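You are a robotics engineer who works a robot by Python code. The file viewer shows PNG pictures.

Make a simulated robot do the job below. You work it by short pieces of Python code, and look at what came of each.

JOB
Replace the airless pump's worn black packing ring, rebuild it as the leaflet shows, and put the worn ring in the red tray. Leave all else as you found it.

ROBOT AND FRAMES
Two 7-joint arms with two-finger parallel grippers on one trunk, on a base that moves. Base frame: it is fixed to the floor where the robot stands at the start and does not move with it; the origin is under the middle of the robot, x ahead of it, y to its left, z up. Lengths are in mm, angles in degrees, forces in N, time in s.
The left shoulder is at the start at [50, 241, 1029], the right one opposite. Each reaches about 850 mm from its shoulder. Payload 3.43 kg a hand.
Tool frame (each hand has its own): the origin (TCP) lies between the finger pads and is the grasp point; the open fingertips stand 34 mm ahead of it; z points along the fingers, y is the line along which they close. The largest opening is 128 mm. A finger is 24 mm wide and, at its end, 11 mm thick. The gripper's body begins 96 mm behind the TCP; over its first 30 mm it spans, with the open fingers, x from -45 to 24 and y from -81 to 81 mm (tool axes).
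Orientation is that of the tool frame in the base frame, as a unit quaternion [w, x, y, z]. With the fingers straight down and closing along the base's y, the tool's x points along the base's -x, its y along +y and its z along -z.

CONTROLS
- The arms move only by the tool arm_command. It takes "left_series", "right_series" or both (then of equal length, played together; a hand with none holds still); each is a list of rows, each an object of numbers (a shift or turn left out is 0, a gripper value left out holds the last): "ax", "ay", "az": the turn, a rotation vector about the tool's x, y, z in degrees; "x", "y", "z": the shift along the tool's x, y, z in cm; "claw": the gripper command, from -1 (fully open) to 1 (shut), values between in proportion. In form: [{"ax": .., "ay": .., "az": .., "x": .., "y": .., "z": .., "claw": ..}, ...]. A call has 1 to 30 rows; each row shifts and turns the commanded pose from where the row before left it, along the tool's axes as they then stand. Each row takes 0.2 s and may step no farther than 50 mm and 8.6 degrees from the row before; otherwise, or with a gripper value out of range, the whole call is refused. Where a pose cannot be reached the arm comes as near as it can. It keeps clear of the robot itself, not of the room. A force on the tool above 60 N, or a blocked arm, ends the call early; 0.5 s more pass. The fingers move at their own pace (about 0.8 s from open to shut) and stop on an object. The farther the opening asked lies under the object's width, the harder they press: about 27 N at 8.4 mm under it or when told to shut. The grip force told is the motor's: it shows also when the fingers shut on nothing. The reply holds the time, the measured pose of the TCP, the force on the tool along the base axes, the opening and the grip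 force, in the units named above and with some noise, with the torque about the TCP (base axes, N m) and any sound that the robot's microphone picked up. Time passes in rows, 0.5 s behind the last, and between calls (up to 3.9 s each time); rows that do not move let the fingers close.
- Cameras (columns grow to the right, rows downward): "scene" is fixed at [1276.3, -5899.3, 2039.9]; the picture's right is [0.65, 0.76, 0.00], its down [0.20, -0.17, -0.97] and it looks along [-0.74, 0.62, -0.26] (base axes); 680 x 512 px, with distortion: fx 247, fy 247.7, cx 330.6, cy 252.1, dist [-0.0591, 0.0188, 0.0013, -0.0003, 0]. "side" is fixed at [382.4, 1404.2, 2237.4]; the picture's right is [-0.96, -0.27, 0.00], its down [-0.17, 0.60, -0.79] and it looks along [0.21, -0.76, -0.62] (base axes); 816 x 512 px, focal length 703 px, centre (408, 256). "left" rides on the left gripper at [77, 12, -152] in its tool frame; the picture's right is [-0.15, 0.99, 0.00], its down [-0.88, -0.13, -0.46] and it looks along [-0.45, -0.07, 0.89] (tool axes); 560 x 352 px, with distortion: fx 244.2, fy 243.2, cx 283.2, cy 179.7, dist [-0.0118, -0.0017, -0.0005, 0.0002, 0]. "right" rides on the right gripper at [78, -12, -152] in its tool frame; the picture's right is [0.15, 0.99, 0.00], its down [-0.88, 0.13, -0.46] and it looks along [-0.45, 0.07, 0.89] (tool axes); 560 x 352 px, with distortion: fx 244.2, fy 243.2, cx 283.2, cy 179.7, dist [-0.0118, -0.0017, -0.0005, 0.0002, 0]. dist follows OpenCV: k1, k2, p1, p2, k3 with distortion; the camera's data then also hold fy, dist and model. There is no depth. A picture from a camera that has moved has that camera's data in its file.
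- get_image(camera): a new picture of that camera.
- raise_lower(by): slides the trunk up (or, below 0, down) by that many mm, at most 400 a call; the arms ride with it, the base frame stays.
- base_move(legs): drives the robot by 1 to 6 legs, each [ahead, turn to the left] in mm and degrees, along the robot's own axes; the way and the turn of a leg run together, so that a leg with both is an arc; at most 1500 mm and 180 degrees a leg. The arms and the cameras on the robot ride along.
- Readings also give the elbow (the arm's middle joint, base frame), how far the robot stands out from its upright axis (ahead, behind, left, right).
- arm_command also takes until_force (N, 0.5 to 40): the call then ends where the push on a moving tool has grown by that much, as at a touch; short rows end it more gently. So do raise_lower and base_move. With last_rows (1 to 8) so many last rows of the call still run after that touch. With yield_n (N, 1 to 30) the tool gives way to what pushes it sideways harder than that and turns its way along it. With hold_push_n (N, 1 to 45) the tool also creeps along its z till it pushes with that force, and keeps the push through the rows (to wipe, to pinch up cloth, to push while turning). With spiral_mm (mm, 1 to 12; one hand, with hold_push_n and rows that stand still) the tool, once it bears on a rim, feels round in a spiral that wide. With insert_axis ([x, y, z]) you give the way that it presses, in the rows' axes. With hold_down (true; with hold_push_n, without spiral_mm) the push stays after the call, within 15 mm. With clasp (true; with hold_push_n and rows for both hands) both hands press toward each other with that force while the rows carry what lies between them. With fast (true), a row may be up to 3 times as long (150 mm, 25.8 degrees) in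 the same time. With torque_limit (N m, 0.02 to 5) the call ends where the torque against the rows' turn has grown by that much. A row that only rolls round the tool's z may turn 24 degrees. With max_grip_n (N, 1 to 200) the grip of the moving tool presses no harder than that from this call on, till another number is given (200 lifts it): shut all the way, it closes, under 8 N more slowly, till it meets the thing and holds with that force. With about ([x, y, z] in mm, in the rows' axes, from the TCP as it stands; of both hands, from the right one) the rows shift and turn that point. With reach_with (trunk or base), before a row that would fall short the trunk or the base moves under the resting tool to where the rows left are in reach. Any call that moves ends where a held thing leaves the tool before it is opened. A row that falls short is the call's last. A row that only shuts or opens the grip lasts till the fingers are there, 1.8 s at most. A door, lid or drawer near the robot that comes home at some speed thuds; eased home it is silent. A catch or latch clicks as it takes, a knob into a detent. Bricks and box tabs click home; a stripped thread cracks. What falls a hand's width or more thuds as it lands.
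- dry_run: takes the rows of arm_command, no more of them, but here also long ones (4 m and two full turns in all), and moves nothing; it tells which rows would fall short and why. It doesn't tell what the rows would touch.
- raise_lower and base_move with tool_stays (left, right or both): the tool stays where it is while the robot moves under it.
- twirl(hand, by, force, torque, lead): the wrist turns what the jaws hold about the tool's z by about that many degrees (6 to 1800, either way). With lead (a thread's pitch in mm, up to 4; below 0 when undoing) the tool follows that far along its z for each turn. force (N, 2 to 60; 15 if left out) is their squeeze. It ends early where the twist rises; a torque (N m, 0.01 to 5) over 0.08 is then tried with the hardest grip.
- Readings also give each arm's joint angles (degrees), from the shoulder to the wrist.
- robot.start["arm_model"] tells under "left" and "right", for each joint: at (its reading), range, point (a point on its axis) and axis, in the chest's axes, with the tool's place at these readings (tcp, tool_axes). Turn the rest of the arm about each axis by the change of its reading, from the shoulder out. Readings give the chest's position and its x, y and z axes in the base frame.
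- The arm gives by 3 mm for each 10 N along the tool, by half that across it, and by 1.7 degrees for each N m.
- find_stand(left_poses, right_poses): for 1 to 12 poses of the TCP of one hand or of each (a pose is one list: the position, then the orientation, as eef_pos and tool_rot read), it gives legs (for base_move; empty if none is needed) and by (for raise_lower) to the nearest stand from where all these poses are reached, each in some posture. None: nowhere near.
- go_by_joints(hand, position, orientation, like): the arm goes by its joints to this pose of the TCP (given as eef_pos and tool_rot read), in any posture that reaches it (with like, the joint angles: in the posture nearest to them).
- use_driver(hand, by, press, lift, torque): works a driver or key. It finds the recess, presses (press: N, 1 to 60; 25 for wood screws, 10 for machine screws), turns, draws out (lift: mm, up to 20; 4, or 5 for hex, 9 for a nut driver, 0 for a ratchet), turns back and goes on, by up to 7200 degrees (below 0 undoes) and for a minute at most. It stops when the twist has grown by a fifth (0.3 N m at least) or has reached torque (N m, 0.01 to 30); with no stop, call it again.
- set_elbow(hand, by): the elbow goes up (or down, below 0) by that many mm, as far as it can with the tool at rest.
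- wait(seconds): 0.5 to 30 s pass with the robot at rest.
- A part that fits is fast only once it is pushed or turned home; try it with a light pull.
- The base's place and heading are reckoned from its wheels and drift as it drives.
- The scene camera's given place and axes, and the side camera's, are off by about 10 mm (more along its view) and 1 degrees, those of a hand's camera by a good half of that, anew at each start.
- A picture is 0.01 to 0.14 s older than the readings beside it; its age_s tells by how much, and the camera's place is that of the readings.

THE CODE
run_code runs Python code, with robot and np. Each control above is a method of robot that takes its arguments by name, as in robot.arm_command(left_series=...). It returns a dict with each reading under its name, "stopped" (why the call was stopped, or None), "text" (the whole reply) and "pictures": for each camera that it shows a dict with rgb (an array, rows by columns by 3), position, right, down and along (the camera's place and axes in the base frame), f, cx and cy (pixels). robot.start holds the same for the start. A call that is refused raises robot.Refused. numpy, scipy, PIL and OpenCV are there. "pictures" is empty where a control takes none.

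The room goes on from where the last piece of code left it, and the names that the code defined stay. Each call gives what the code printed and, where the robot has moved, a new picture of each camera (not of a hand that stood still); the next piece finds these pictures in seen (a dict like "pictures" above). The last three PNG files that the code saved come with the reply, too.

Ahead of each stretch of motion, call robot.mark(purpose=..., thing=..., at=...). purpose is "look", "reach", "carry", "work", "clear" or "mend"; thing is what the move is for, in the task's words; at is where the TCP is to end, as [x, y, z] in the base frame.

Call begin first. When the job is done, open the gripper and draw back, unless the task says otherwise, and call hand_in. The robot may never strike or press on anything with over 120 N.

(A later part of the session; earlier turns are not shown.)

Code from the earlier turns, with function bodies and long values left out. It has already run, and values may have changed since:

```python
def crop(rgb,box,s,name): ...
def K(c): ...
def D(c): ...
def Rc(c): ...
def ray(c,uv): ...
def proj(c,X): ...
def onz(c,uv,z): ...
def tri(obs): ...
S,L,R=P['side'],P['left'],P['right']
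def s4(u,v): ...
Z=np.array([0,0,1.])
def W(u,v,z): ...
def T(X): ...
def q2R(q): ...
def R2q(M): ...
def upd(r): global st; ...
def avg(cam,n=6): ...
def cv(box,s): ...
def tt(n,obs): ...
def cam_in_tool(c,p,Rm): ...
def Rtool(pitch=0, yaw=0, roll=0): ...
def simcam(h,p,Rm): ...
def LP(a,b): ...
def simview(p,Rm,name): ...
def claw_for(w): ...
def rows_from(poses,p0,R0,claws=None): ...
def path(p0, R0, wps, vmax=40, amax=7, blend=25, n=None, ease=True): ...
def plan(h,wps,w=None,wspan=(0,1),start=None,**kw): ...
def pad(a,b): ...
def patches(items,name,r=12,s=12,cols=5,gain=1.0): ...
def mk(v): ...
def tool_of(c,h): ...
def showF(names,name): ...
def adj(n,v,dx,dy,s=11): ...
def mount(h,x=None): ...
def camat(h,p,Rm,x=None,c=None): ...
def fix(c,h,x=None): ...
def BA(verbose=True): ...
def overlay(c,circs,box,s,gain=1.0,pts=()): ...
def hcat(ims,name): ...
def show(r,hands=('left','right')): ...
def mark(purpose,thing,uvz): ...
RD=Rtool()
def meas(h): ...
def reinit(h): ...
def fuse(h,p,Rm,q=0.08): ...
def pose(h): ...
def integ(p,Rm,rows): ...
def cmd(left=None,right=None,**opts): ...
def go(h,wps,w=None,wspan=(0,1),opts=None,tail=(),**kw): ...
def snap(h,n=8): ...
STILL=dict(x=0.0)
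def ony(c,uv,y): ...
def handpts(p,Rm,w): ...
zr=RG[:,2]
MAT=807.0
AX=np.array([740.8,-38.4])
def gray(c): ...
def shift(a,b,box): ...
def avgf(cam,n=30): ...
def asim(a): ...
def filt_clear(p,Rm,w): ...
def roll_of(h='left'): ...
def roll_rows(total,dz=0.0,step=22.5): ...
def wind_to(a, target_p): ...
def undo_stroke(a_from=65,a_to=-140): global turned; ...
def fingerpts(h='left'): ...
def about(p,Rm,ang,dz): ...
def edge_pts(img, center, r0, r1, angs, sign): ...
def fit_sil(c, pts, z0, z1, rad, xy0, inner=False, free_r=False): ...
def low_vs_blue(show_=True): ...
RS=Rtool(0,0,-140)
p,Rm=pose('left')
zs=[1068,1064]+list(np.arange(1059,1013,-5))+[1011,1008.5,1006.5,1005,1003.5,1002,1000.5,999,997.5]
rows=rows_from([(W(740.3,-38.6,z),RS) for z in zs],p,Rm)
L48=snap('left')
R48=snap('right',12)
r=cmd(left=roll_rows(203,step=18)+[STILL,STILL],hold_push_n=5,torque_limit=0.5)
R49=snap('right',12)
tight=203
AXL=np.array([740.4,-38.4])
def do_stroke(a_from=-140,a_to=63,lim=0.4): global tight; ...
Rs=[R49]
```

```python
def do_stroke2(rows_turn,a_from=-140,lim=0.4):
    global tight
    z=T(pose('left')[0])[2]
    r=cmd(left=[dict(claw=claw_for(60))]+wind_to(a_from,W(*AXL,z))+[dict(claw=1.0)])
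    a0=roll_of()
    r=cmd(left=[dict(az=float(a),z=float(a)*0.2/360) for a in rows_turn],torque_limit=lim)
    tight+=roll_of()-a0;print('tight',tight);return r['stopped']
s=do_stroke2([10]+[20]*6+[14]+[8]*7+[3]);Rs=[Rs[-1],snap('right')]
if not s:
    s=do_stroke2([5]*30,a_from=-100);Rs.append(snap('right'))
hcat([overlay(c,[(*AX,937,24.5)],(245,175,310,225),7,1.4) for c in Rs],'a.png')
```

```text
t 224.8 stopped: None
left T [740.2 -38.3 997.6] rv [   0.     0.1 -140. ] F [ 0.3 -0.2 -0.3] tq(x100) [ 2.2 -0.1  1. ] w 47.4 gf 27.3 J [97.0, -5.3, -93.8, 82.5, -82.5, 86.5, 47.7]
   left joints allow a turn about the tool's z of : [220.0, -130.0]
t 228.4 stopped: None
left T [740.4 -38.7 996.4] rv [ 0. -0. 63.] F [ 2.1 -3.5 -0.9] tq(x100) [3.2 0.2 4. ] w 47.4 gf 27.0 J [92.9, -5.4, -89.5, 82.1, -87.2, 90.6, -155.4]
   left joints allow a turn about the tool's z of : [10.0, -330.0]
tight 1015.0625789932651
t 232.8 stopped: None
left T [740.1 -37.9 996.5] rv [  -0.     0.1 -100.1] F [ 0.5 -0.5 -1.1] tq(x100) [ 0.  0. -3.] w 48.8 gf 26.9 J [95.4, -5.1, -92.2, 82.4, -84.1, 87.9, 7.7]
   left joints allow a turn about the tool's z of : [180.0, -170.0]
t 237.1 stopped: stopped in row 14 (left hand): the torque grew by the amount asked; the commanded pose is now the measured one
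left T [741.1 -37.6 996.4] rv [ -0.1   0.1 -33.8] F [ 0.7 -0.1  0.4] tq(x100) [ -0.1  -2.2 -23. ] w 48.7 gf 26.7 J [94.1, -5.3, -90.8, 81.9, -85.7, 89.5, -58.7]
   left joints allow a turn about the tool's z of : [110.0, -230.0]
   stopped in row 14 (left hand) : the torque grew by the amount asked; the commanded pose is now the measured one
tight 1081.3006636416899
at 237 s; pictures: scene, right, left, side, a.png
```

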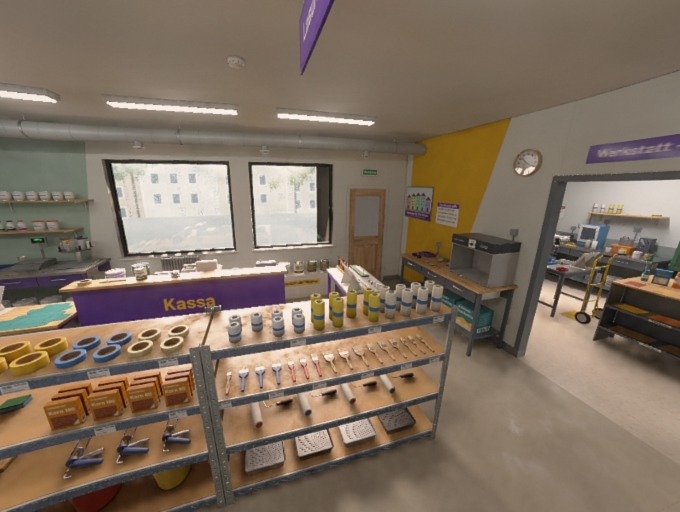

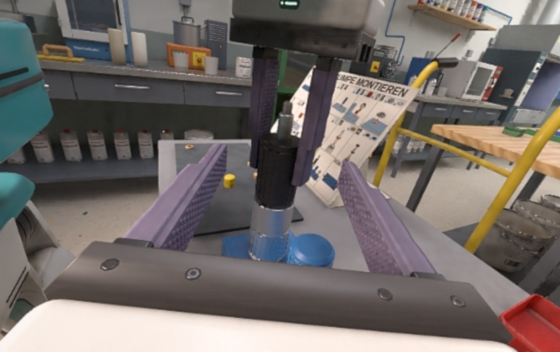

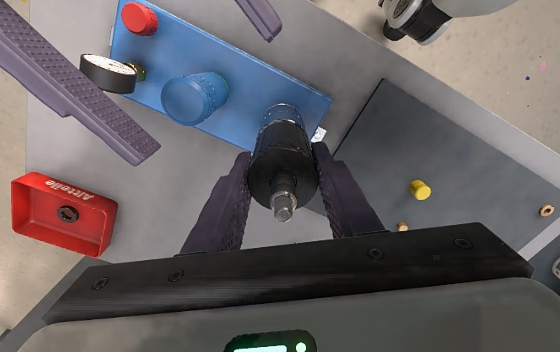

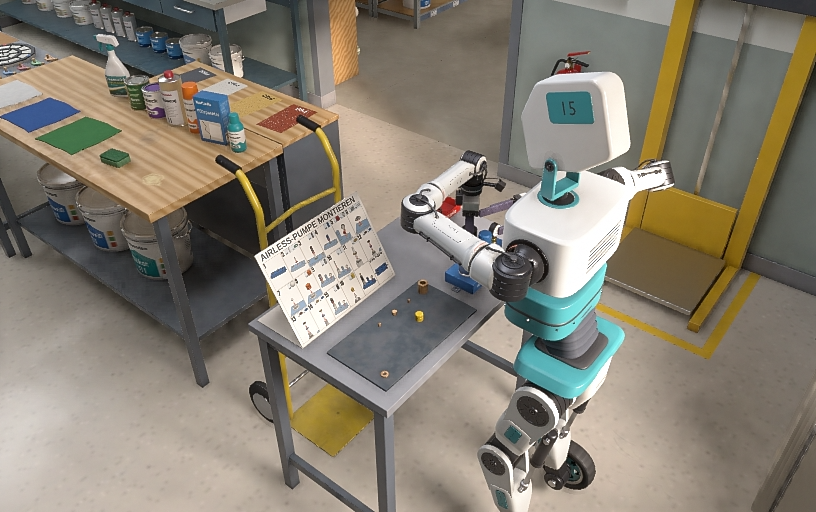

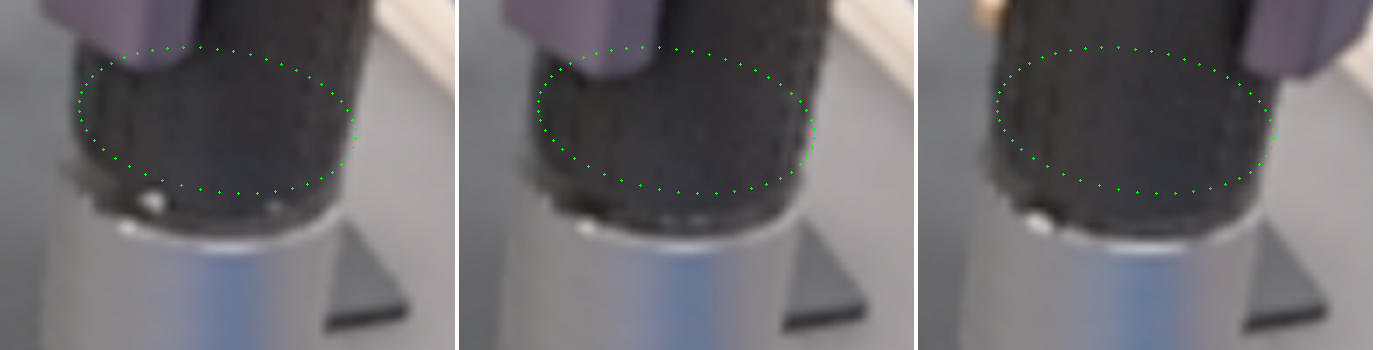

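```python
A0=avgf('right',12)
r=cmd(left=[dict(az=0.3)]*4+[STILL,STILL])
print(r['left_ft_torque'])
A1=avgf('right',12)
hcat([overlay(asim(a),[],(240,120,320,265),6,1.3) for a in (A0,A1,128+6*(A1-A0))],'a.png')
```

```text
t 238.3 stopped: None
left T [741.1 -37.6 996.4] rv [ -0.1   0.1 -33.2] F [-0.5 -0.1  0.2] tq(x100) [-1.8 -0.8 25. ] w 48.7 gf 27.1 J [94.1, -5.3, -90.8, 81.9, -85.7, 89.5, -58.7]
   left_mean force : [-0.13, -0.22, -0.06]
   right_mean force : [-0.31, -0.35, -0.06]
   left joints allow a turn about the tool's z of : [110.0, -230.0]
[-0.02, 0.0, 0.25]
at 238 s; pictures: scene, side, a.png
```

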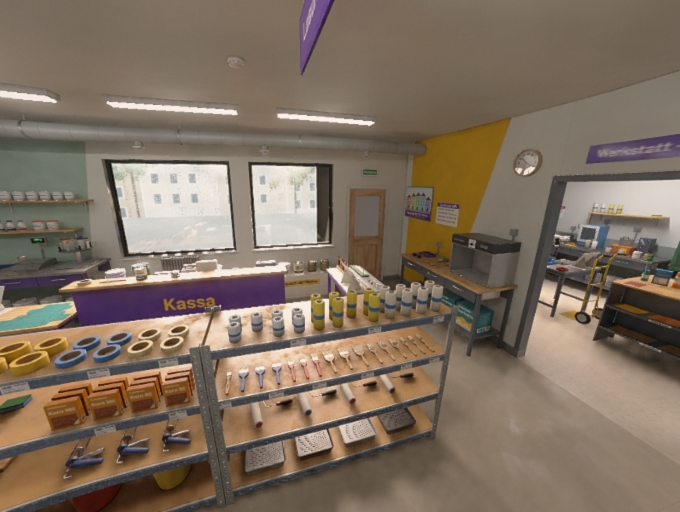

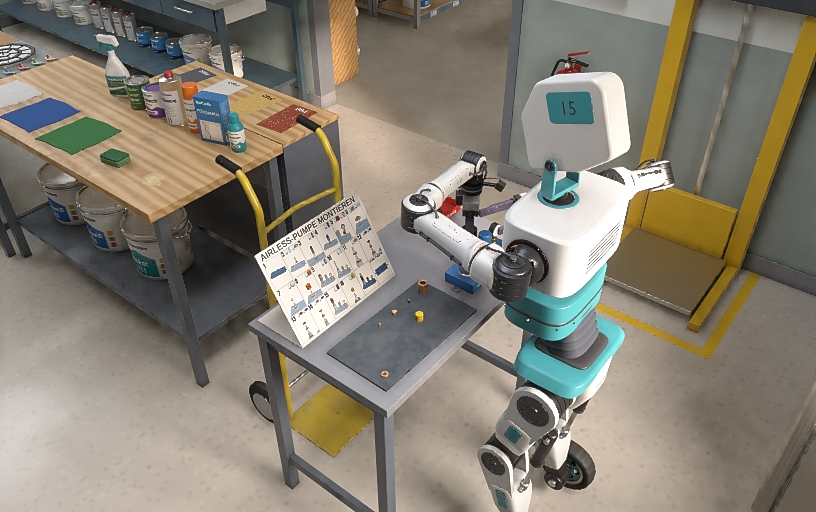

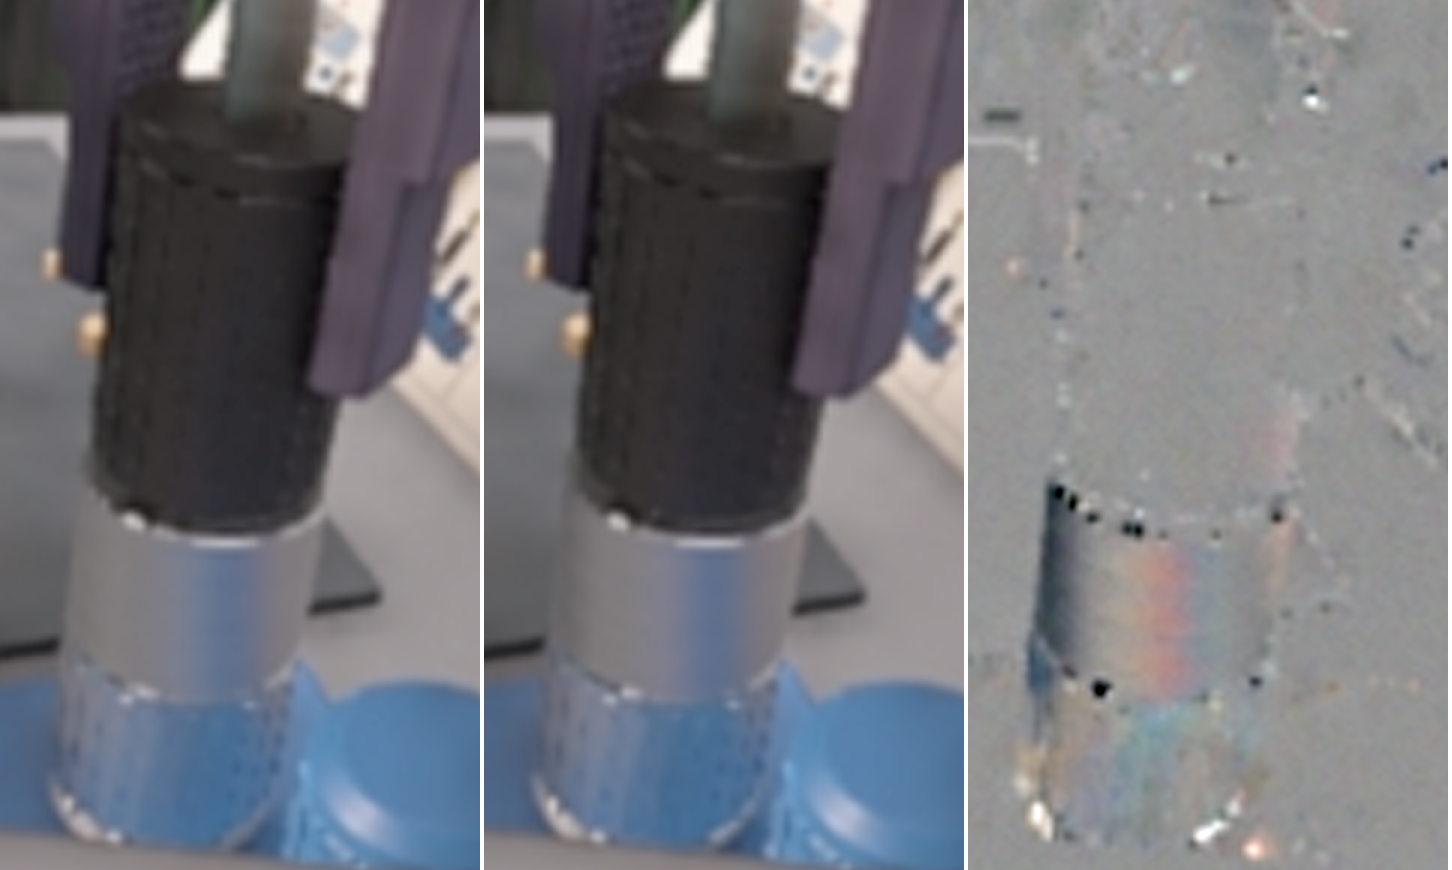

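```python
mark('clear','black packing nut',(*AX,1094))
r=cmd(left=[dict(claw=claw_for(66))])
p,Rm=pose('left')
mark('reach','yellow cap of the pump',(745.4,203.4,844))
wps=[(W(740.5,-38.3,1096),Rtool(0,0,-25)),(W(742,50,1096),Rtool(0,0,-14)),(W(745.4,203.4,960),RD),(W(745.4,203.4,878),RD)]
r=go('left',wps,w=42,wspan=(0.4,1),vmax=40,blend=16)
L50=snap('left',12);R50=snap('right',16)
I=L50['rgb'].astype(float);yel=I[...,0]+I[...,1]-2*I[...,2]
c1=proj(L50,W(745.4,203.4,820));po=edge_pts(yel,c1,9,24,np.radians(np.arange(0,360,10)),-1)
with np.printoptions(precision=2): CX,sd=fit_sil(L50,po,807.8,829.5,12,[745.4,203.4],free_r=True);print(CX,sd)
hcat([overlay(L50,[(*CX[:2],829.5,12),(*CX[:2],807.8,12)],(245,110,320,190),9,1.2),overlay(R50,[(*AX,1044,4.7),(*AX,1033,8),(*AX,1005,24)],(245,90,320,220),7,1.4)],'a.png')
```

```text
t 239.1 stopped: None
left T [741.2 -37.8 996.5] rv [ -0.1   0.1 -33.3] F [-0.8  0.6 -0.1] tq(x100) [-1.3  0.5 -1. ] w 65.6 gf 0.0 J [94.1, -5.4, -90.8, 81.9, -85.7, 89.5, -59.2]
   left_mean force : [-0.11, 0.03, 0.23]
   right_mean force : [-0.24, -0.15, -0.17]
   left joints allow a turn about the tool's z of : [110.0, -230.0]
t 242.4 stopped: None
left T [745.2 203.  877. ] rv [ 0.   0.1 -0.1] F [-0.5 -0.3 -0.5] tq(x100) [-2.2  0.1 -4. ] w 41.4 gf 0.1 J [78.8, 38.2, -95.7, 112.5, -103.0, 81.9, -103.9]
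   left joints allow a turn about the tool's z of : [70.0, -280.0]
[745.69 203.83  11.72] 0.12221551398818813
at 242 s; pictures: scene, left, side, a.png
```

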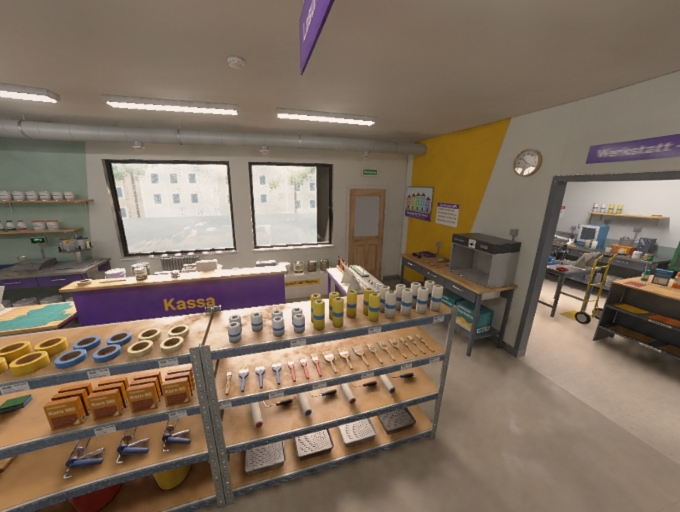

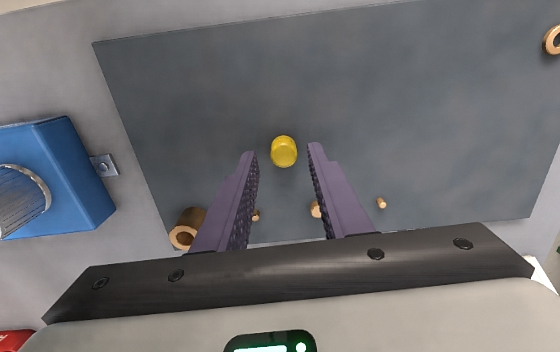

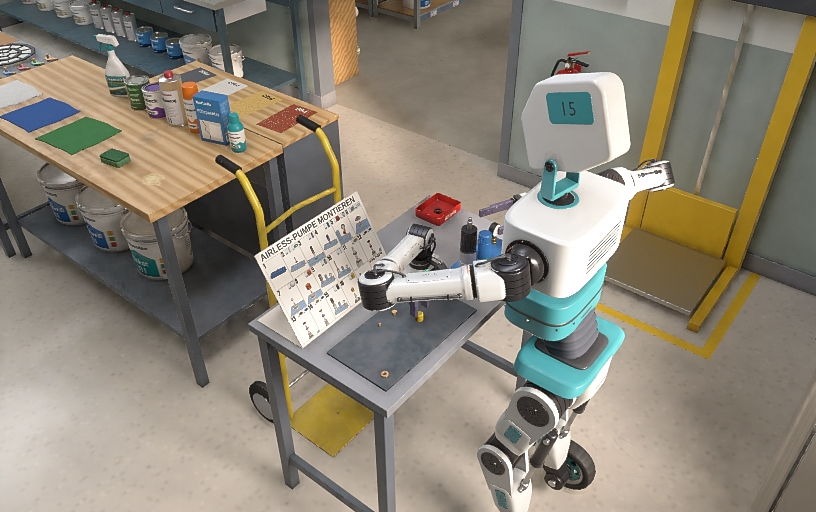

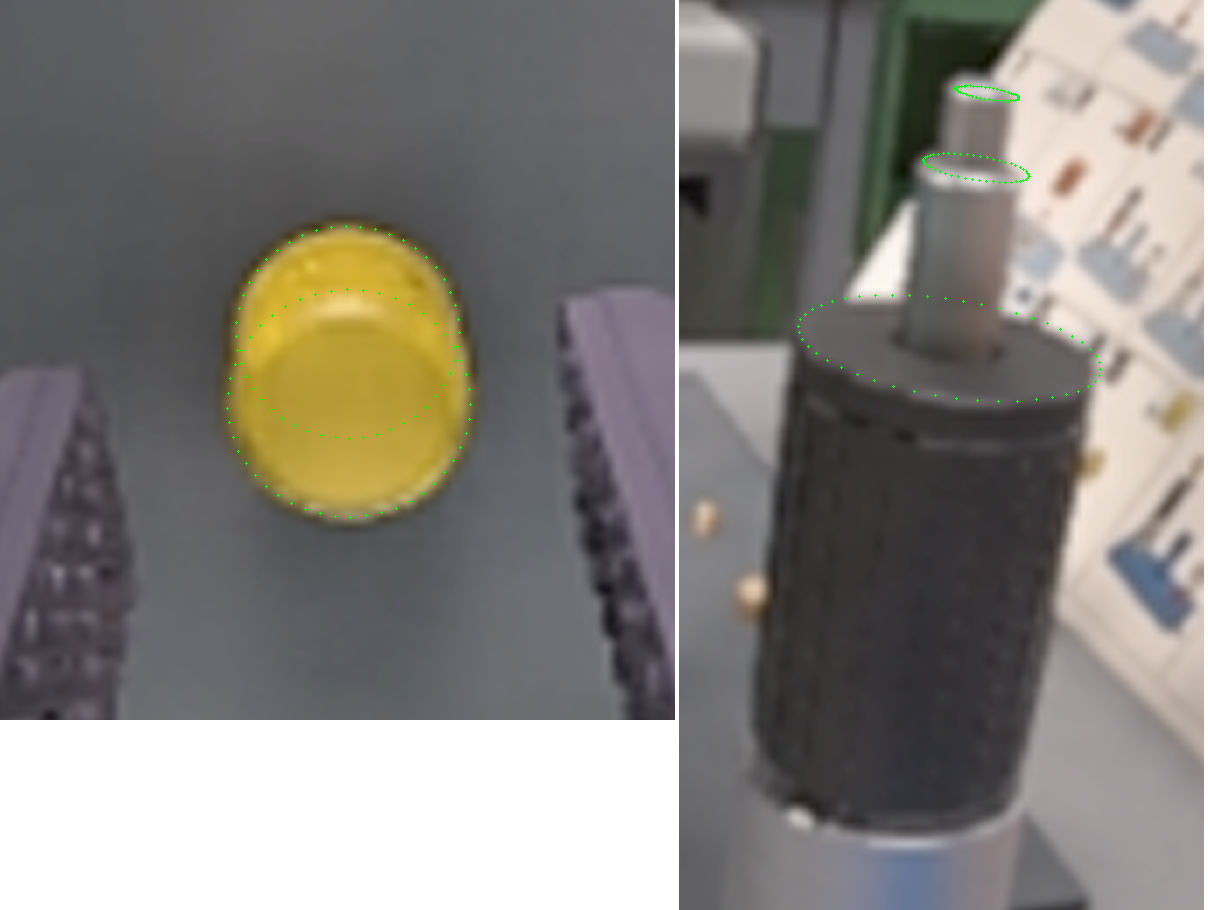

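```python
r=go('left',[(W(*CX[:2],844.0),RD)],vmax=16,tail=[dict(claw=1.0),STILL,STILL])
L51=snap('left',12);pt=T(pose('left')[0]);OFFC=pt[2]-MAT
def cap_in_hand(c):
    pt=T(pose('left')[0]);zb=pt[2]-OFFC;I=c['rgb'].astype(float);yel=(I[...,0]+I[...,1]-2*I[...,2])
    c1=proj(c,W(pt[0],pt[1],zb+12));po=edge_pts(yel,c1,12,25,np.radians(np.r_[np.arange(45,136,8),np.arange(225,316,8)]),-1)
    x,sd=fit_sil(c,po,zb+0.8,zb+22.5,11.75,pt[:2]);return x-pt[:2],sd
with np.printoptions(precision=2): print(OFFC,cap_in_hand(L51))
mark('carry','yellow cap onto the rod',(*AX,1070))
wps=[(W(746,203,930),RD),(W(750,75,1096),RD),(W(752,-38.3,1100),RD)]
r=go('left',wps,vmax=40,blend=25)
L52=snap('left',16);R52=snap('right',16);pt=T(pose('left')[0])
with np.printoptions(precision=2): print(cap_in_hand(L52))
cs=[(*AX,1044,4.7),(*AX,1033,8),(*AX,1005,24,'red'),(pt[0],pt[1],pt[2]-OFFC+0.8,11.8,'cyan')]
hcat([overlay(L52,cs,(255,100,312,175),12,1.7),overlay(R52,cs,(255,45,330,140),9,1.5)],'a.png')
```

```text
t 244.5 stopped: None
left T [745.5 203.8 844.3] rv [ 0.  0. -0.] F [-0.4  0.3 -0.7] tq(x100) [ 0.1 -5.4 -1. ] w 23.2 gf 27.1 J [75.5, 37.5, -97.6, 110.1, -106.6, 78.8, -104.6]
   left_mean force : [-0.19, -0.15, -0.04]
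   right_mean force : [-0.13, 0.21, -0.37]
   left joints allow a turn about the tool's z of : [70.0, -300.0]
37.26367864291876 (array([-0.48,  0.15]), np.float64(0.1927483218933859))
t 247.3 stopped: None
left T [ 751.8  -38.4 1100.6] rv [-0.   0.1 -0. ] F [-1.   0.   0.5] tq(x100) [ 3.5 -0.7  4. ] w 23.2 gf 27.0 J [102.5, -7.0, -81.0, 74.5, -79.7, 100.4, -96.2]
   left joints allow a turn about the tool's z of : [70.0, -280.0]
(array([-0.22, -0.02]), np.float64(0.12945769045729985))
at 247 s; pictures: scene, left, side, a.png
```

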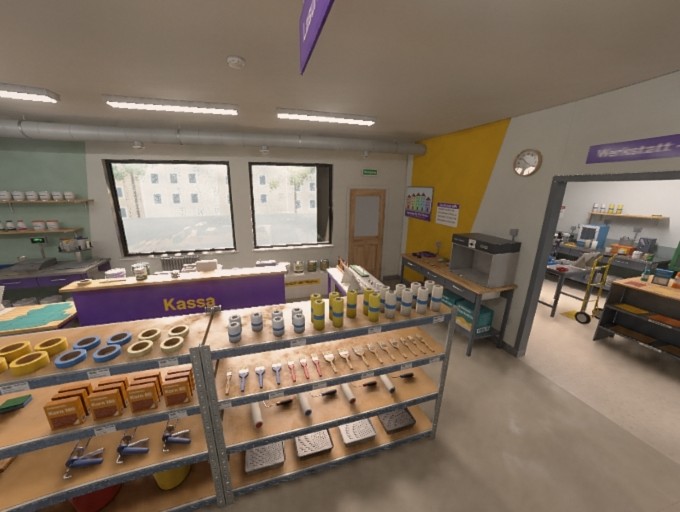

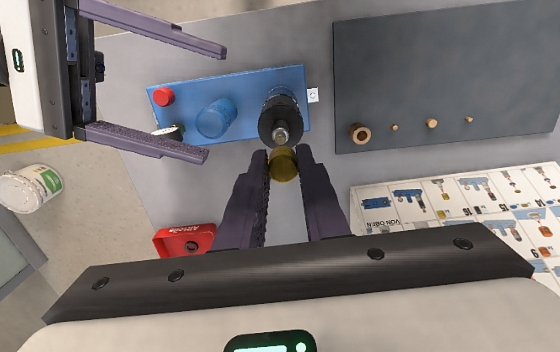

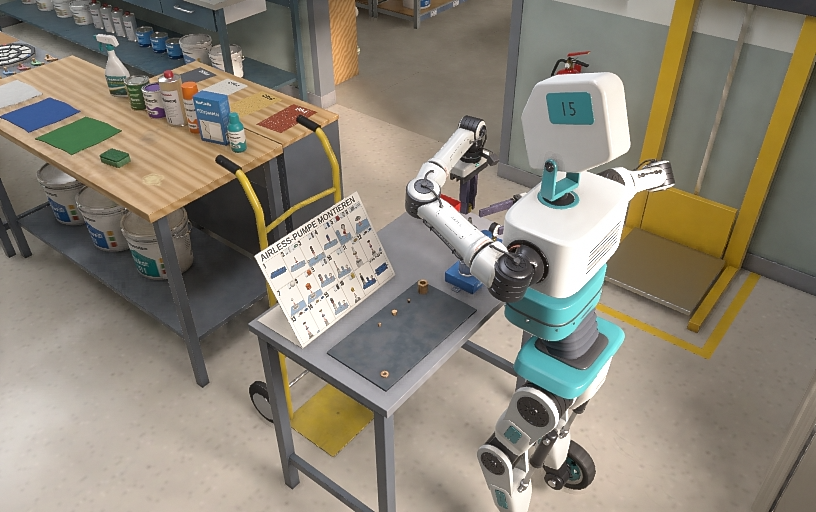

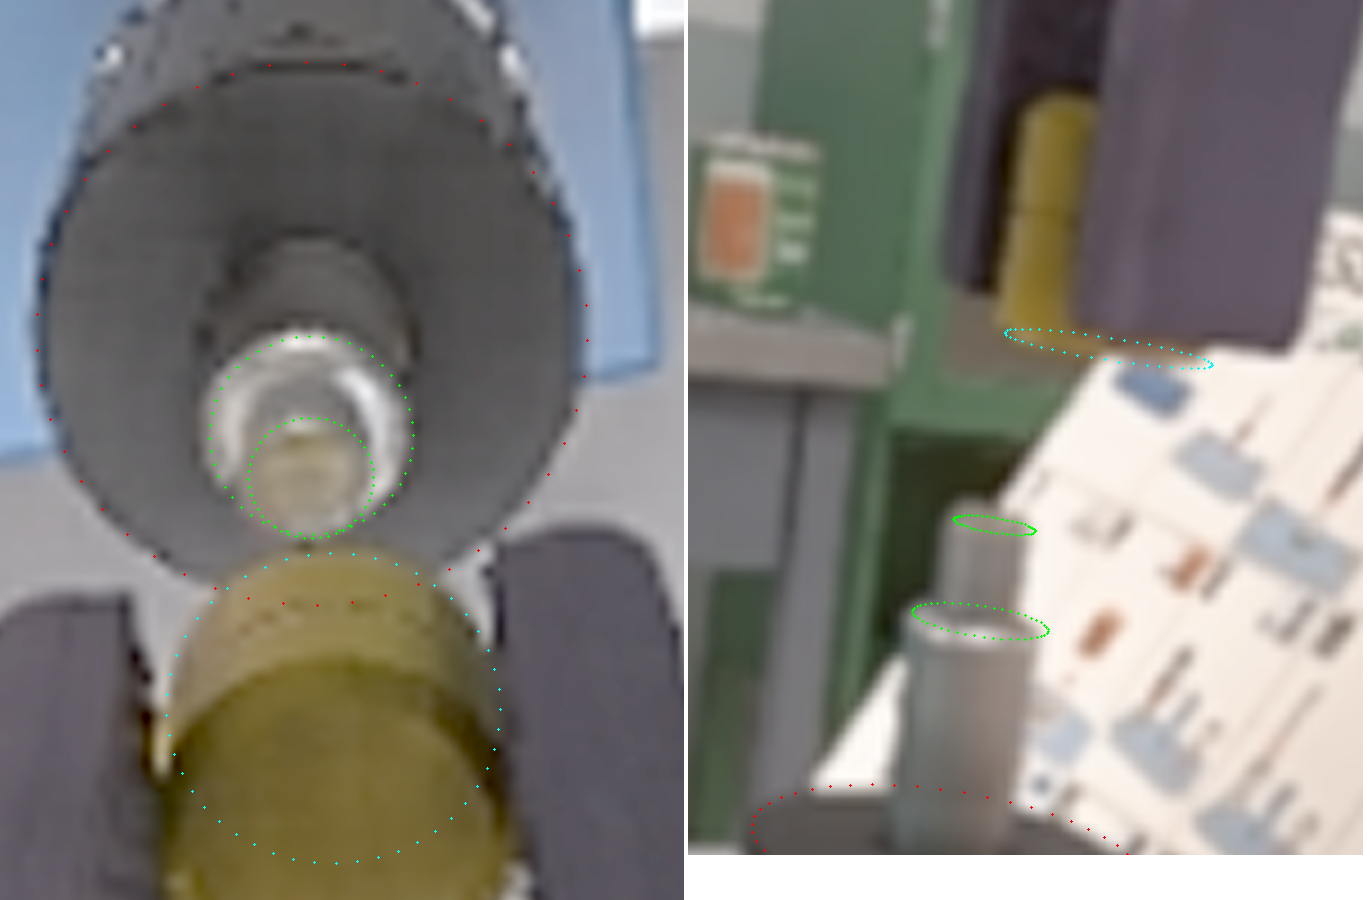

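```python
r=go('left',[(W(740.5,-38.7,1094),RD),(W(740.5,-38.7,1085),RD)],vmax=9,blend=4)
R53=snap('right')
mark('work','yellow cap of the pump',(*AX,1070))
r=cmd(left=[dict(z=0.15)]*17,until_force=25)
print([l for l in r['text'].split('\n') if not l.startswith(('right','left_','chest','trunk','robot','stands'))])
R54=snap('right',12);L54=snap('left',12)
hcat([overlay(c,[(*AX,1033,8),(*AX,1005,24,'red')],(255,65,330,160),7,1.6) for c in(R53,R54)]+[overlay(L54,[(*AX,1055,12),(*AX,1033,12),(*AX,1005,24,'red')],(250,110,320,205),7,1.6)],'a.png')
```

```text
t 248.5 stopped: None
left T [ 740.5  -38.8 1085.1] rv [ 0.  0. -0.] F [ 0.3 -0.5  0.3] tq(x100) [0. 0. 1.] w 23.2 gf 26.5 J [101.0, -6.3, -82.0, 78.3, -80.5, 98.8, -93.5]
   left joints allow a turn about the tool's z of : [80.0, -280.0]
  (estimate reset, off by [-0.6 -0.5 10.9] )
t 252.4 stopped: None
left T [ 739.9  -39.2 1070.6] rv [ 0.5 -0.2 -0.2] F [-0.3  0.5 22.5] tq(x100) [ 1.3 -0.5 -4. ] w 23.2 gf 26.6 J [99.5, -5.9, -83.1, 79.6, -81.8, 97.1, -93.0]
   left joints allow a turn about the tool's z of : [80.0, -270.0]
   heard : snap
['t: 252.4', "left joints allow a turn about the tool's z of: [80.0, -270.0]", 'heard: snap']
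at 252 s; pictures: scene, right, left, side, a.png
```

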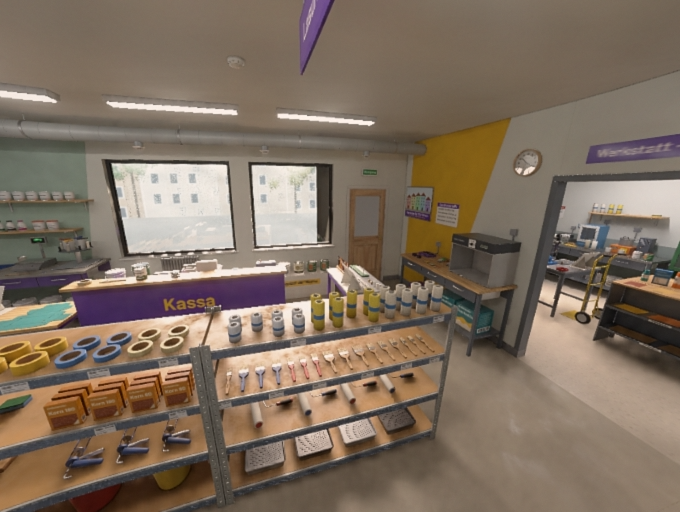

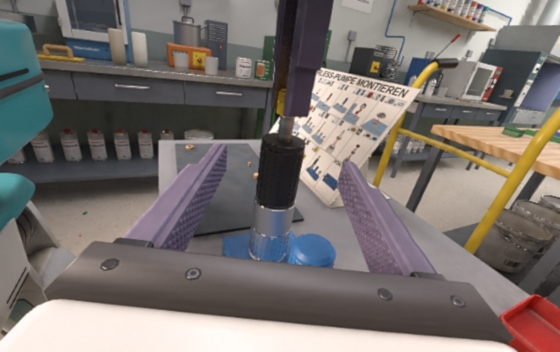

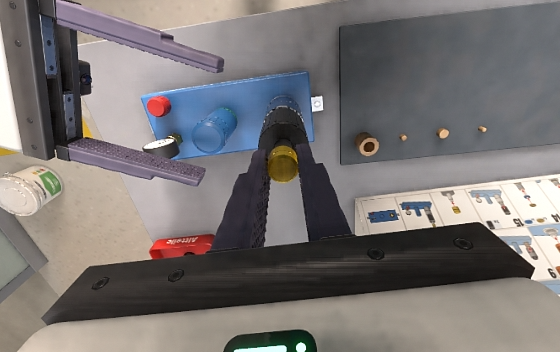

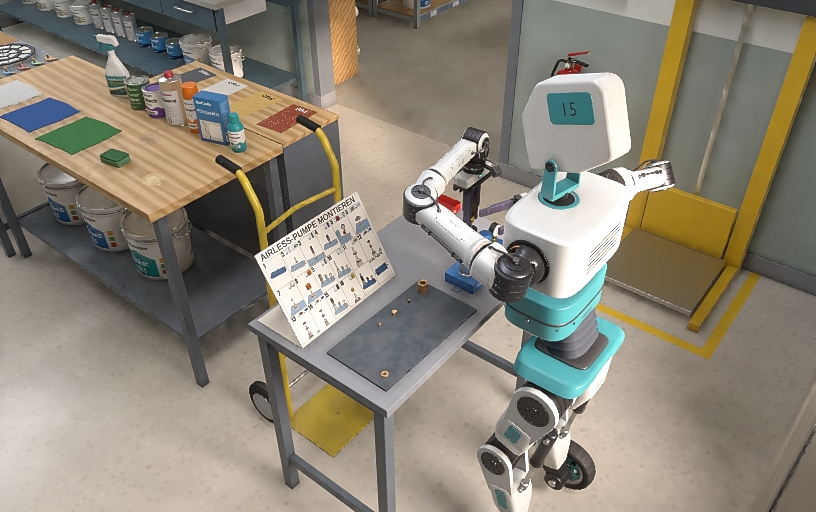

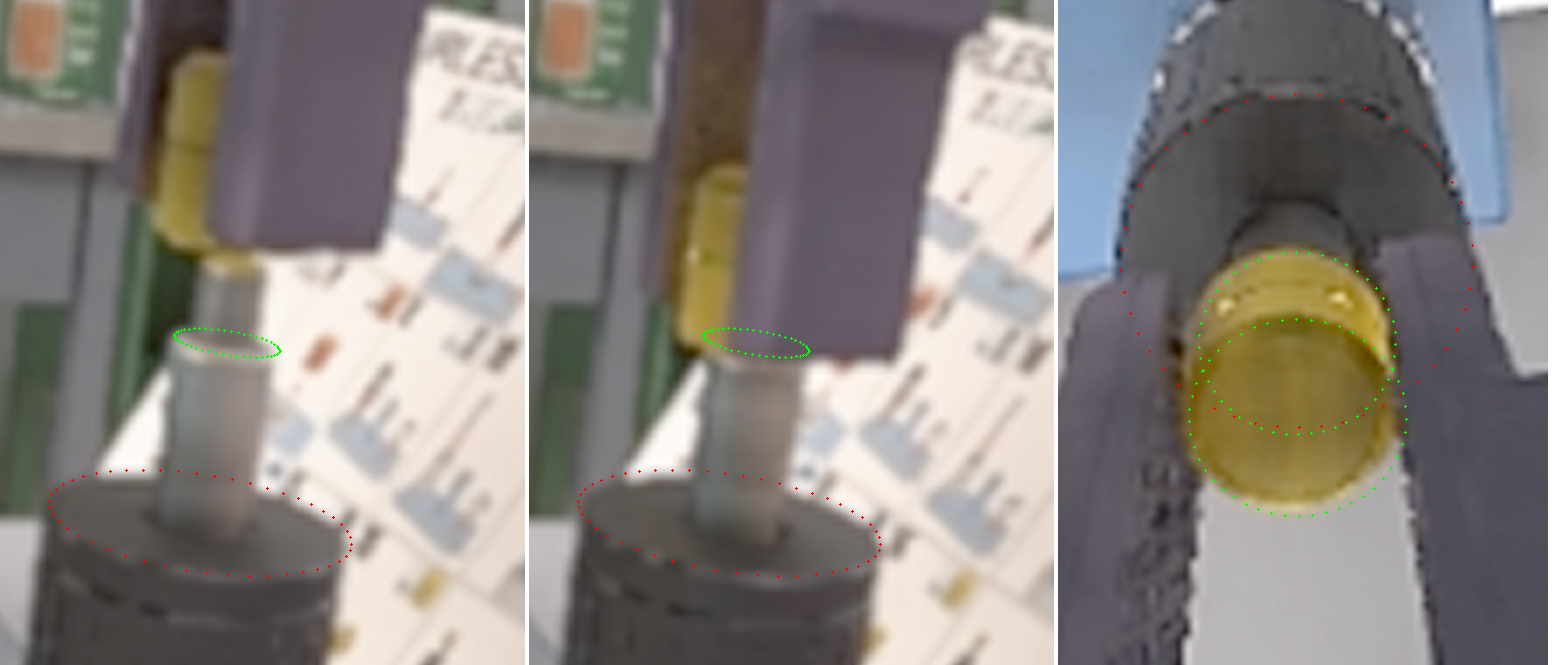

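```python
mark('work','yellow cap, light pull to check it',(*AX,1074))
r=cmd(left=[dict(z=-0.4),dict(z=-0.5),dict(z=-0.4),dict(z=-0.2),STILL,STILL,STILL,STILL])
R55=snap('right',12)
hcat([overlay(c,[(*AX,1033,8),(*AX,1005,24,'red')],(255,65,330,160),7,1.6) for c in(R54,R55)],'a.png')
```

```text
(estimate reset, off by [  0.9   0.8 -11.1] )
t 254.1 stopped: None
left T [ 740.8  -38.3 1074.4] rv [ 0.1 -0.2 -0.1] F [ 0.1  0.1 -2.2] tq(x100) [-3.4  2.9  1. ] w 23.2 gf 27.6 J [100.0, -5.9, -82.8, 79.5, -81.5, 97.6, -93.0]
   left_mean force : [0.01, -0.24, -2.63]
   right_mean force : [-0.03, -0.11, -0.07]
   left joints allow a turn about the tool's z of : [80.0, -270.0]
at 254 s; pictures: scene, right, left, side, a.png
```

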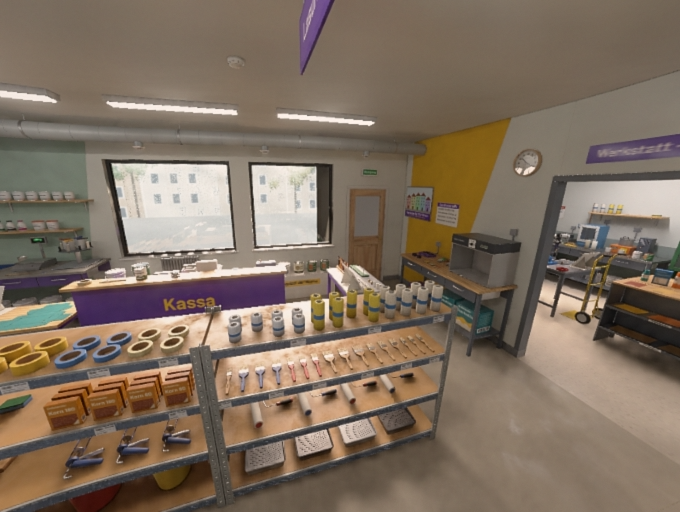

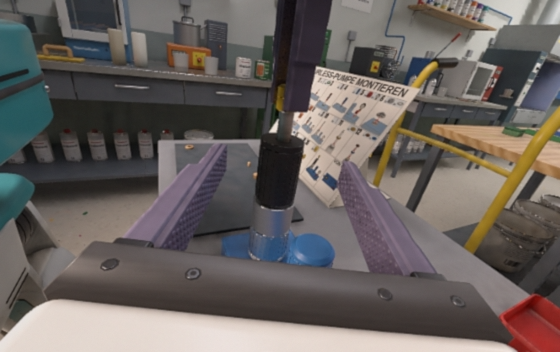

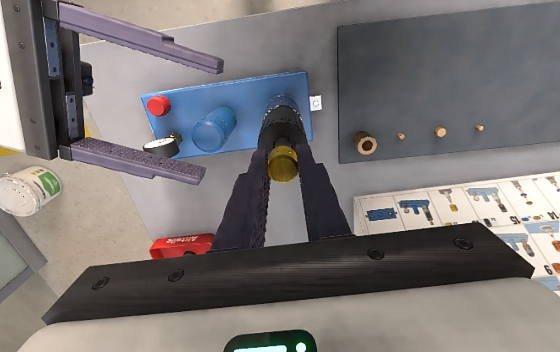

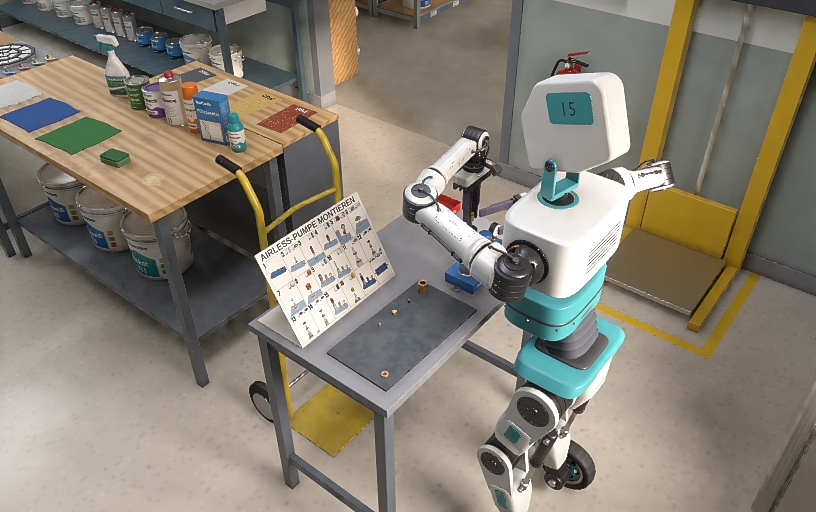

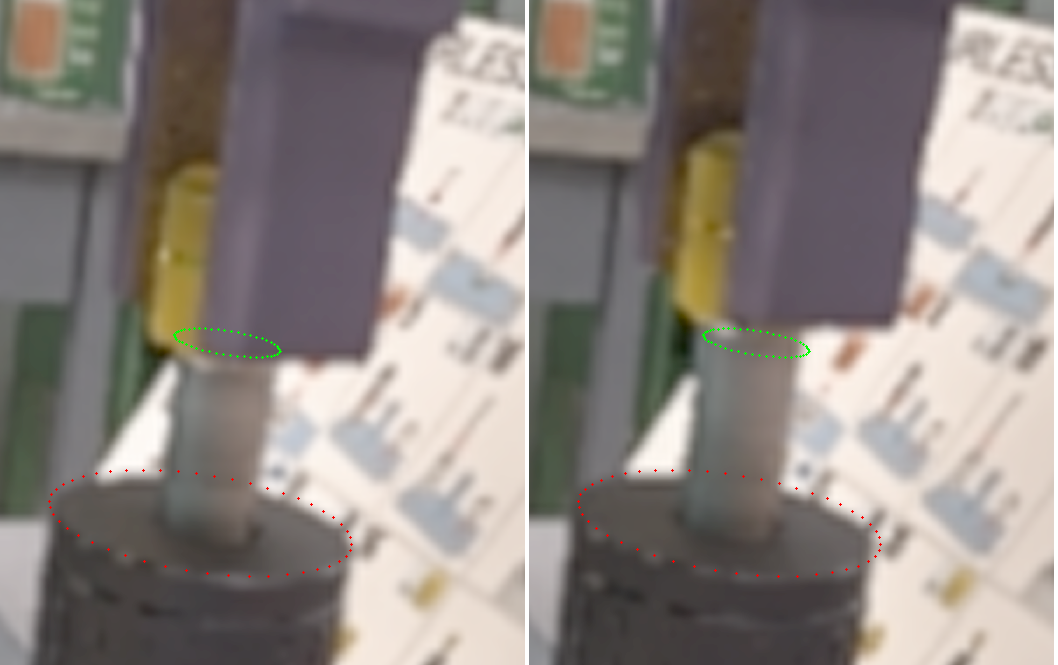

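```python
mark('work','piston rod back on its seat',(*AX,1070))
r=cmd(left=[dict(z=0.2),dict(z=0.2),dict(z=0.15),dict(z=0.1),STILL,STILL])
mark('clear','yellow cap of the pump',(725,40,1160))
r=cmd(left=[dict(claw=claw_for(70))])
p,Rm=pose('left');pr,Rr=pose('right')
lrows=plan('left',[(W(740,-38,1125),RD),(W(725,40,1160),RD)],w=128,wspan=(0.5,1),vmax=32)
rr=plan('right',[(pr-zr*55+Z*45,Rr)],w=128,vmax=18)
lrows,rr=pad(lrows,rr)
d=robot.dry_run(left_series=lrows,right_series=rr)['text'];print(d)
if d.startswith('every'):
    r=cmd(left=lrows,right=rr)
    R56=snap('right',12);L56=snap('left',12);S56=avg('side',8)
    cs=[(*AX,1055,12),(*AX,1033,12),(*AX,1005,24,'red'),(*AX,930.5,24.5,'red')]
    hcat([overlay(R56,cs,(235,100,345,260),6,1.3),overlay(L56,cs,(90,50,290,270),4.3,1.2)],'a.png')
    hcat([overlay(S,[],(320,185,530,400),3.6),overlay(S56,[],(320,185,530,400),3.6)],'b.png')
```

```text
t 255.4 stopped: None
left T [ 740.7  -38.4 1069.4] rv [ 0.1 -0.2 -0.1] F [-0.6 -0.4  4.4] tq(x100) [ 3. -2.  3.] w 23.2 gf 26.8 J [99.6, -5.9, -83.1, 79.7, -81.8, 97.3, -92.9]
   left_mean force : [-0.74, 0.12, 4.04]
   right_mean force : [-0.29, -0.25, 0.06]
   left joints allow a turn about the tool's z of : [80.0, -270.0]
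t 257.2 stopped: None
left T [ 740.7  -38.5 1069.9] rv [ 0.1 -0.2 -0.1] F [-0.1  0.2 -0.4] tq(x100) [ 1.3 -0.5  3. ] w 70.4 gf 0.0 J [99.7, -5.9, -83.1, 79.7, -81.8, 97.3, -92.9]
   left_mean force : [-0.13, -0.23, -0.01]
   right_mean force : [-0.12, 0.1, -0.07]
   left joints allow a turn about the tool's z of : [80.0, -270.0]
every row is in reach
t 259.0 stopped: None
left T [ 724.8   39.9 1159.3] rv [ 0.1 -0.   0. ] F [0.3 0.  0.1] tq(x100) [ 1.3 -0.5  1. ] w 128.0 gf 0.0 J [112.1, 7.8, -81.3, 90.4, -67.7, 100.8, -93.2]
right T [ 674.3 -183.8 1050.4] rv [-87.1  55.7  87.4] F [ 0.6 -0.7  1.1] tq(x100) [-2.2  0.1  1. ] w 127.5 gf 0.1 J [-56.4, 59.6, 35.5, 122.9, -19.5, 53.2, -103.1]
   left joints allow a turn about the tool's z of : [80.0, -310.0]
   right joints allow a turn about the tool's z of : [280.0, -110.0]
at 259 s; pictures: scene, right, left, side, a.png, b.png
```

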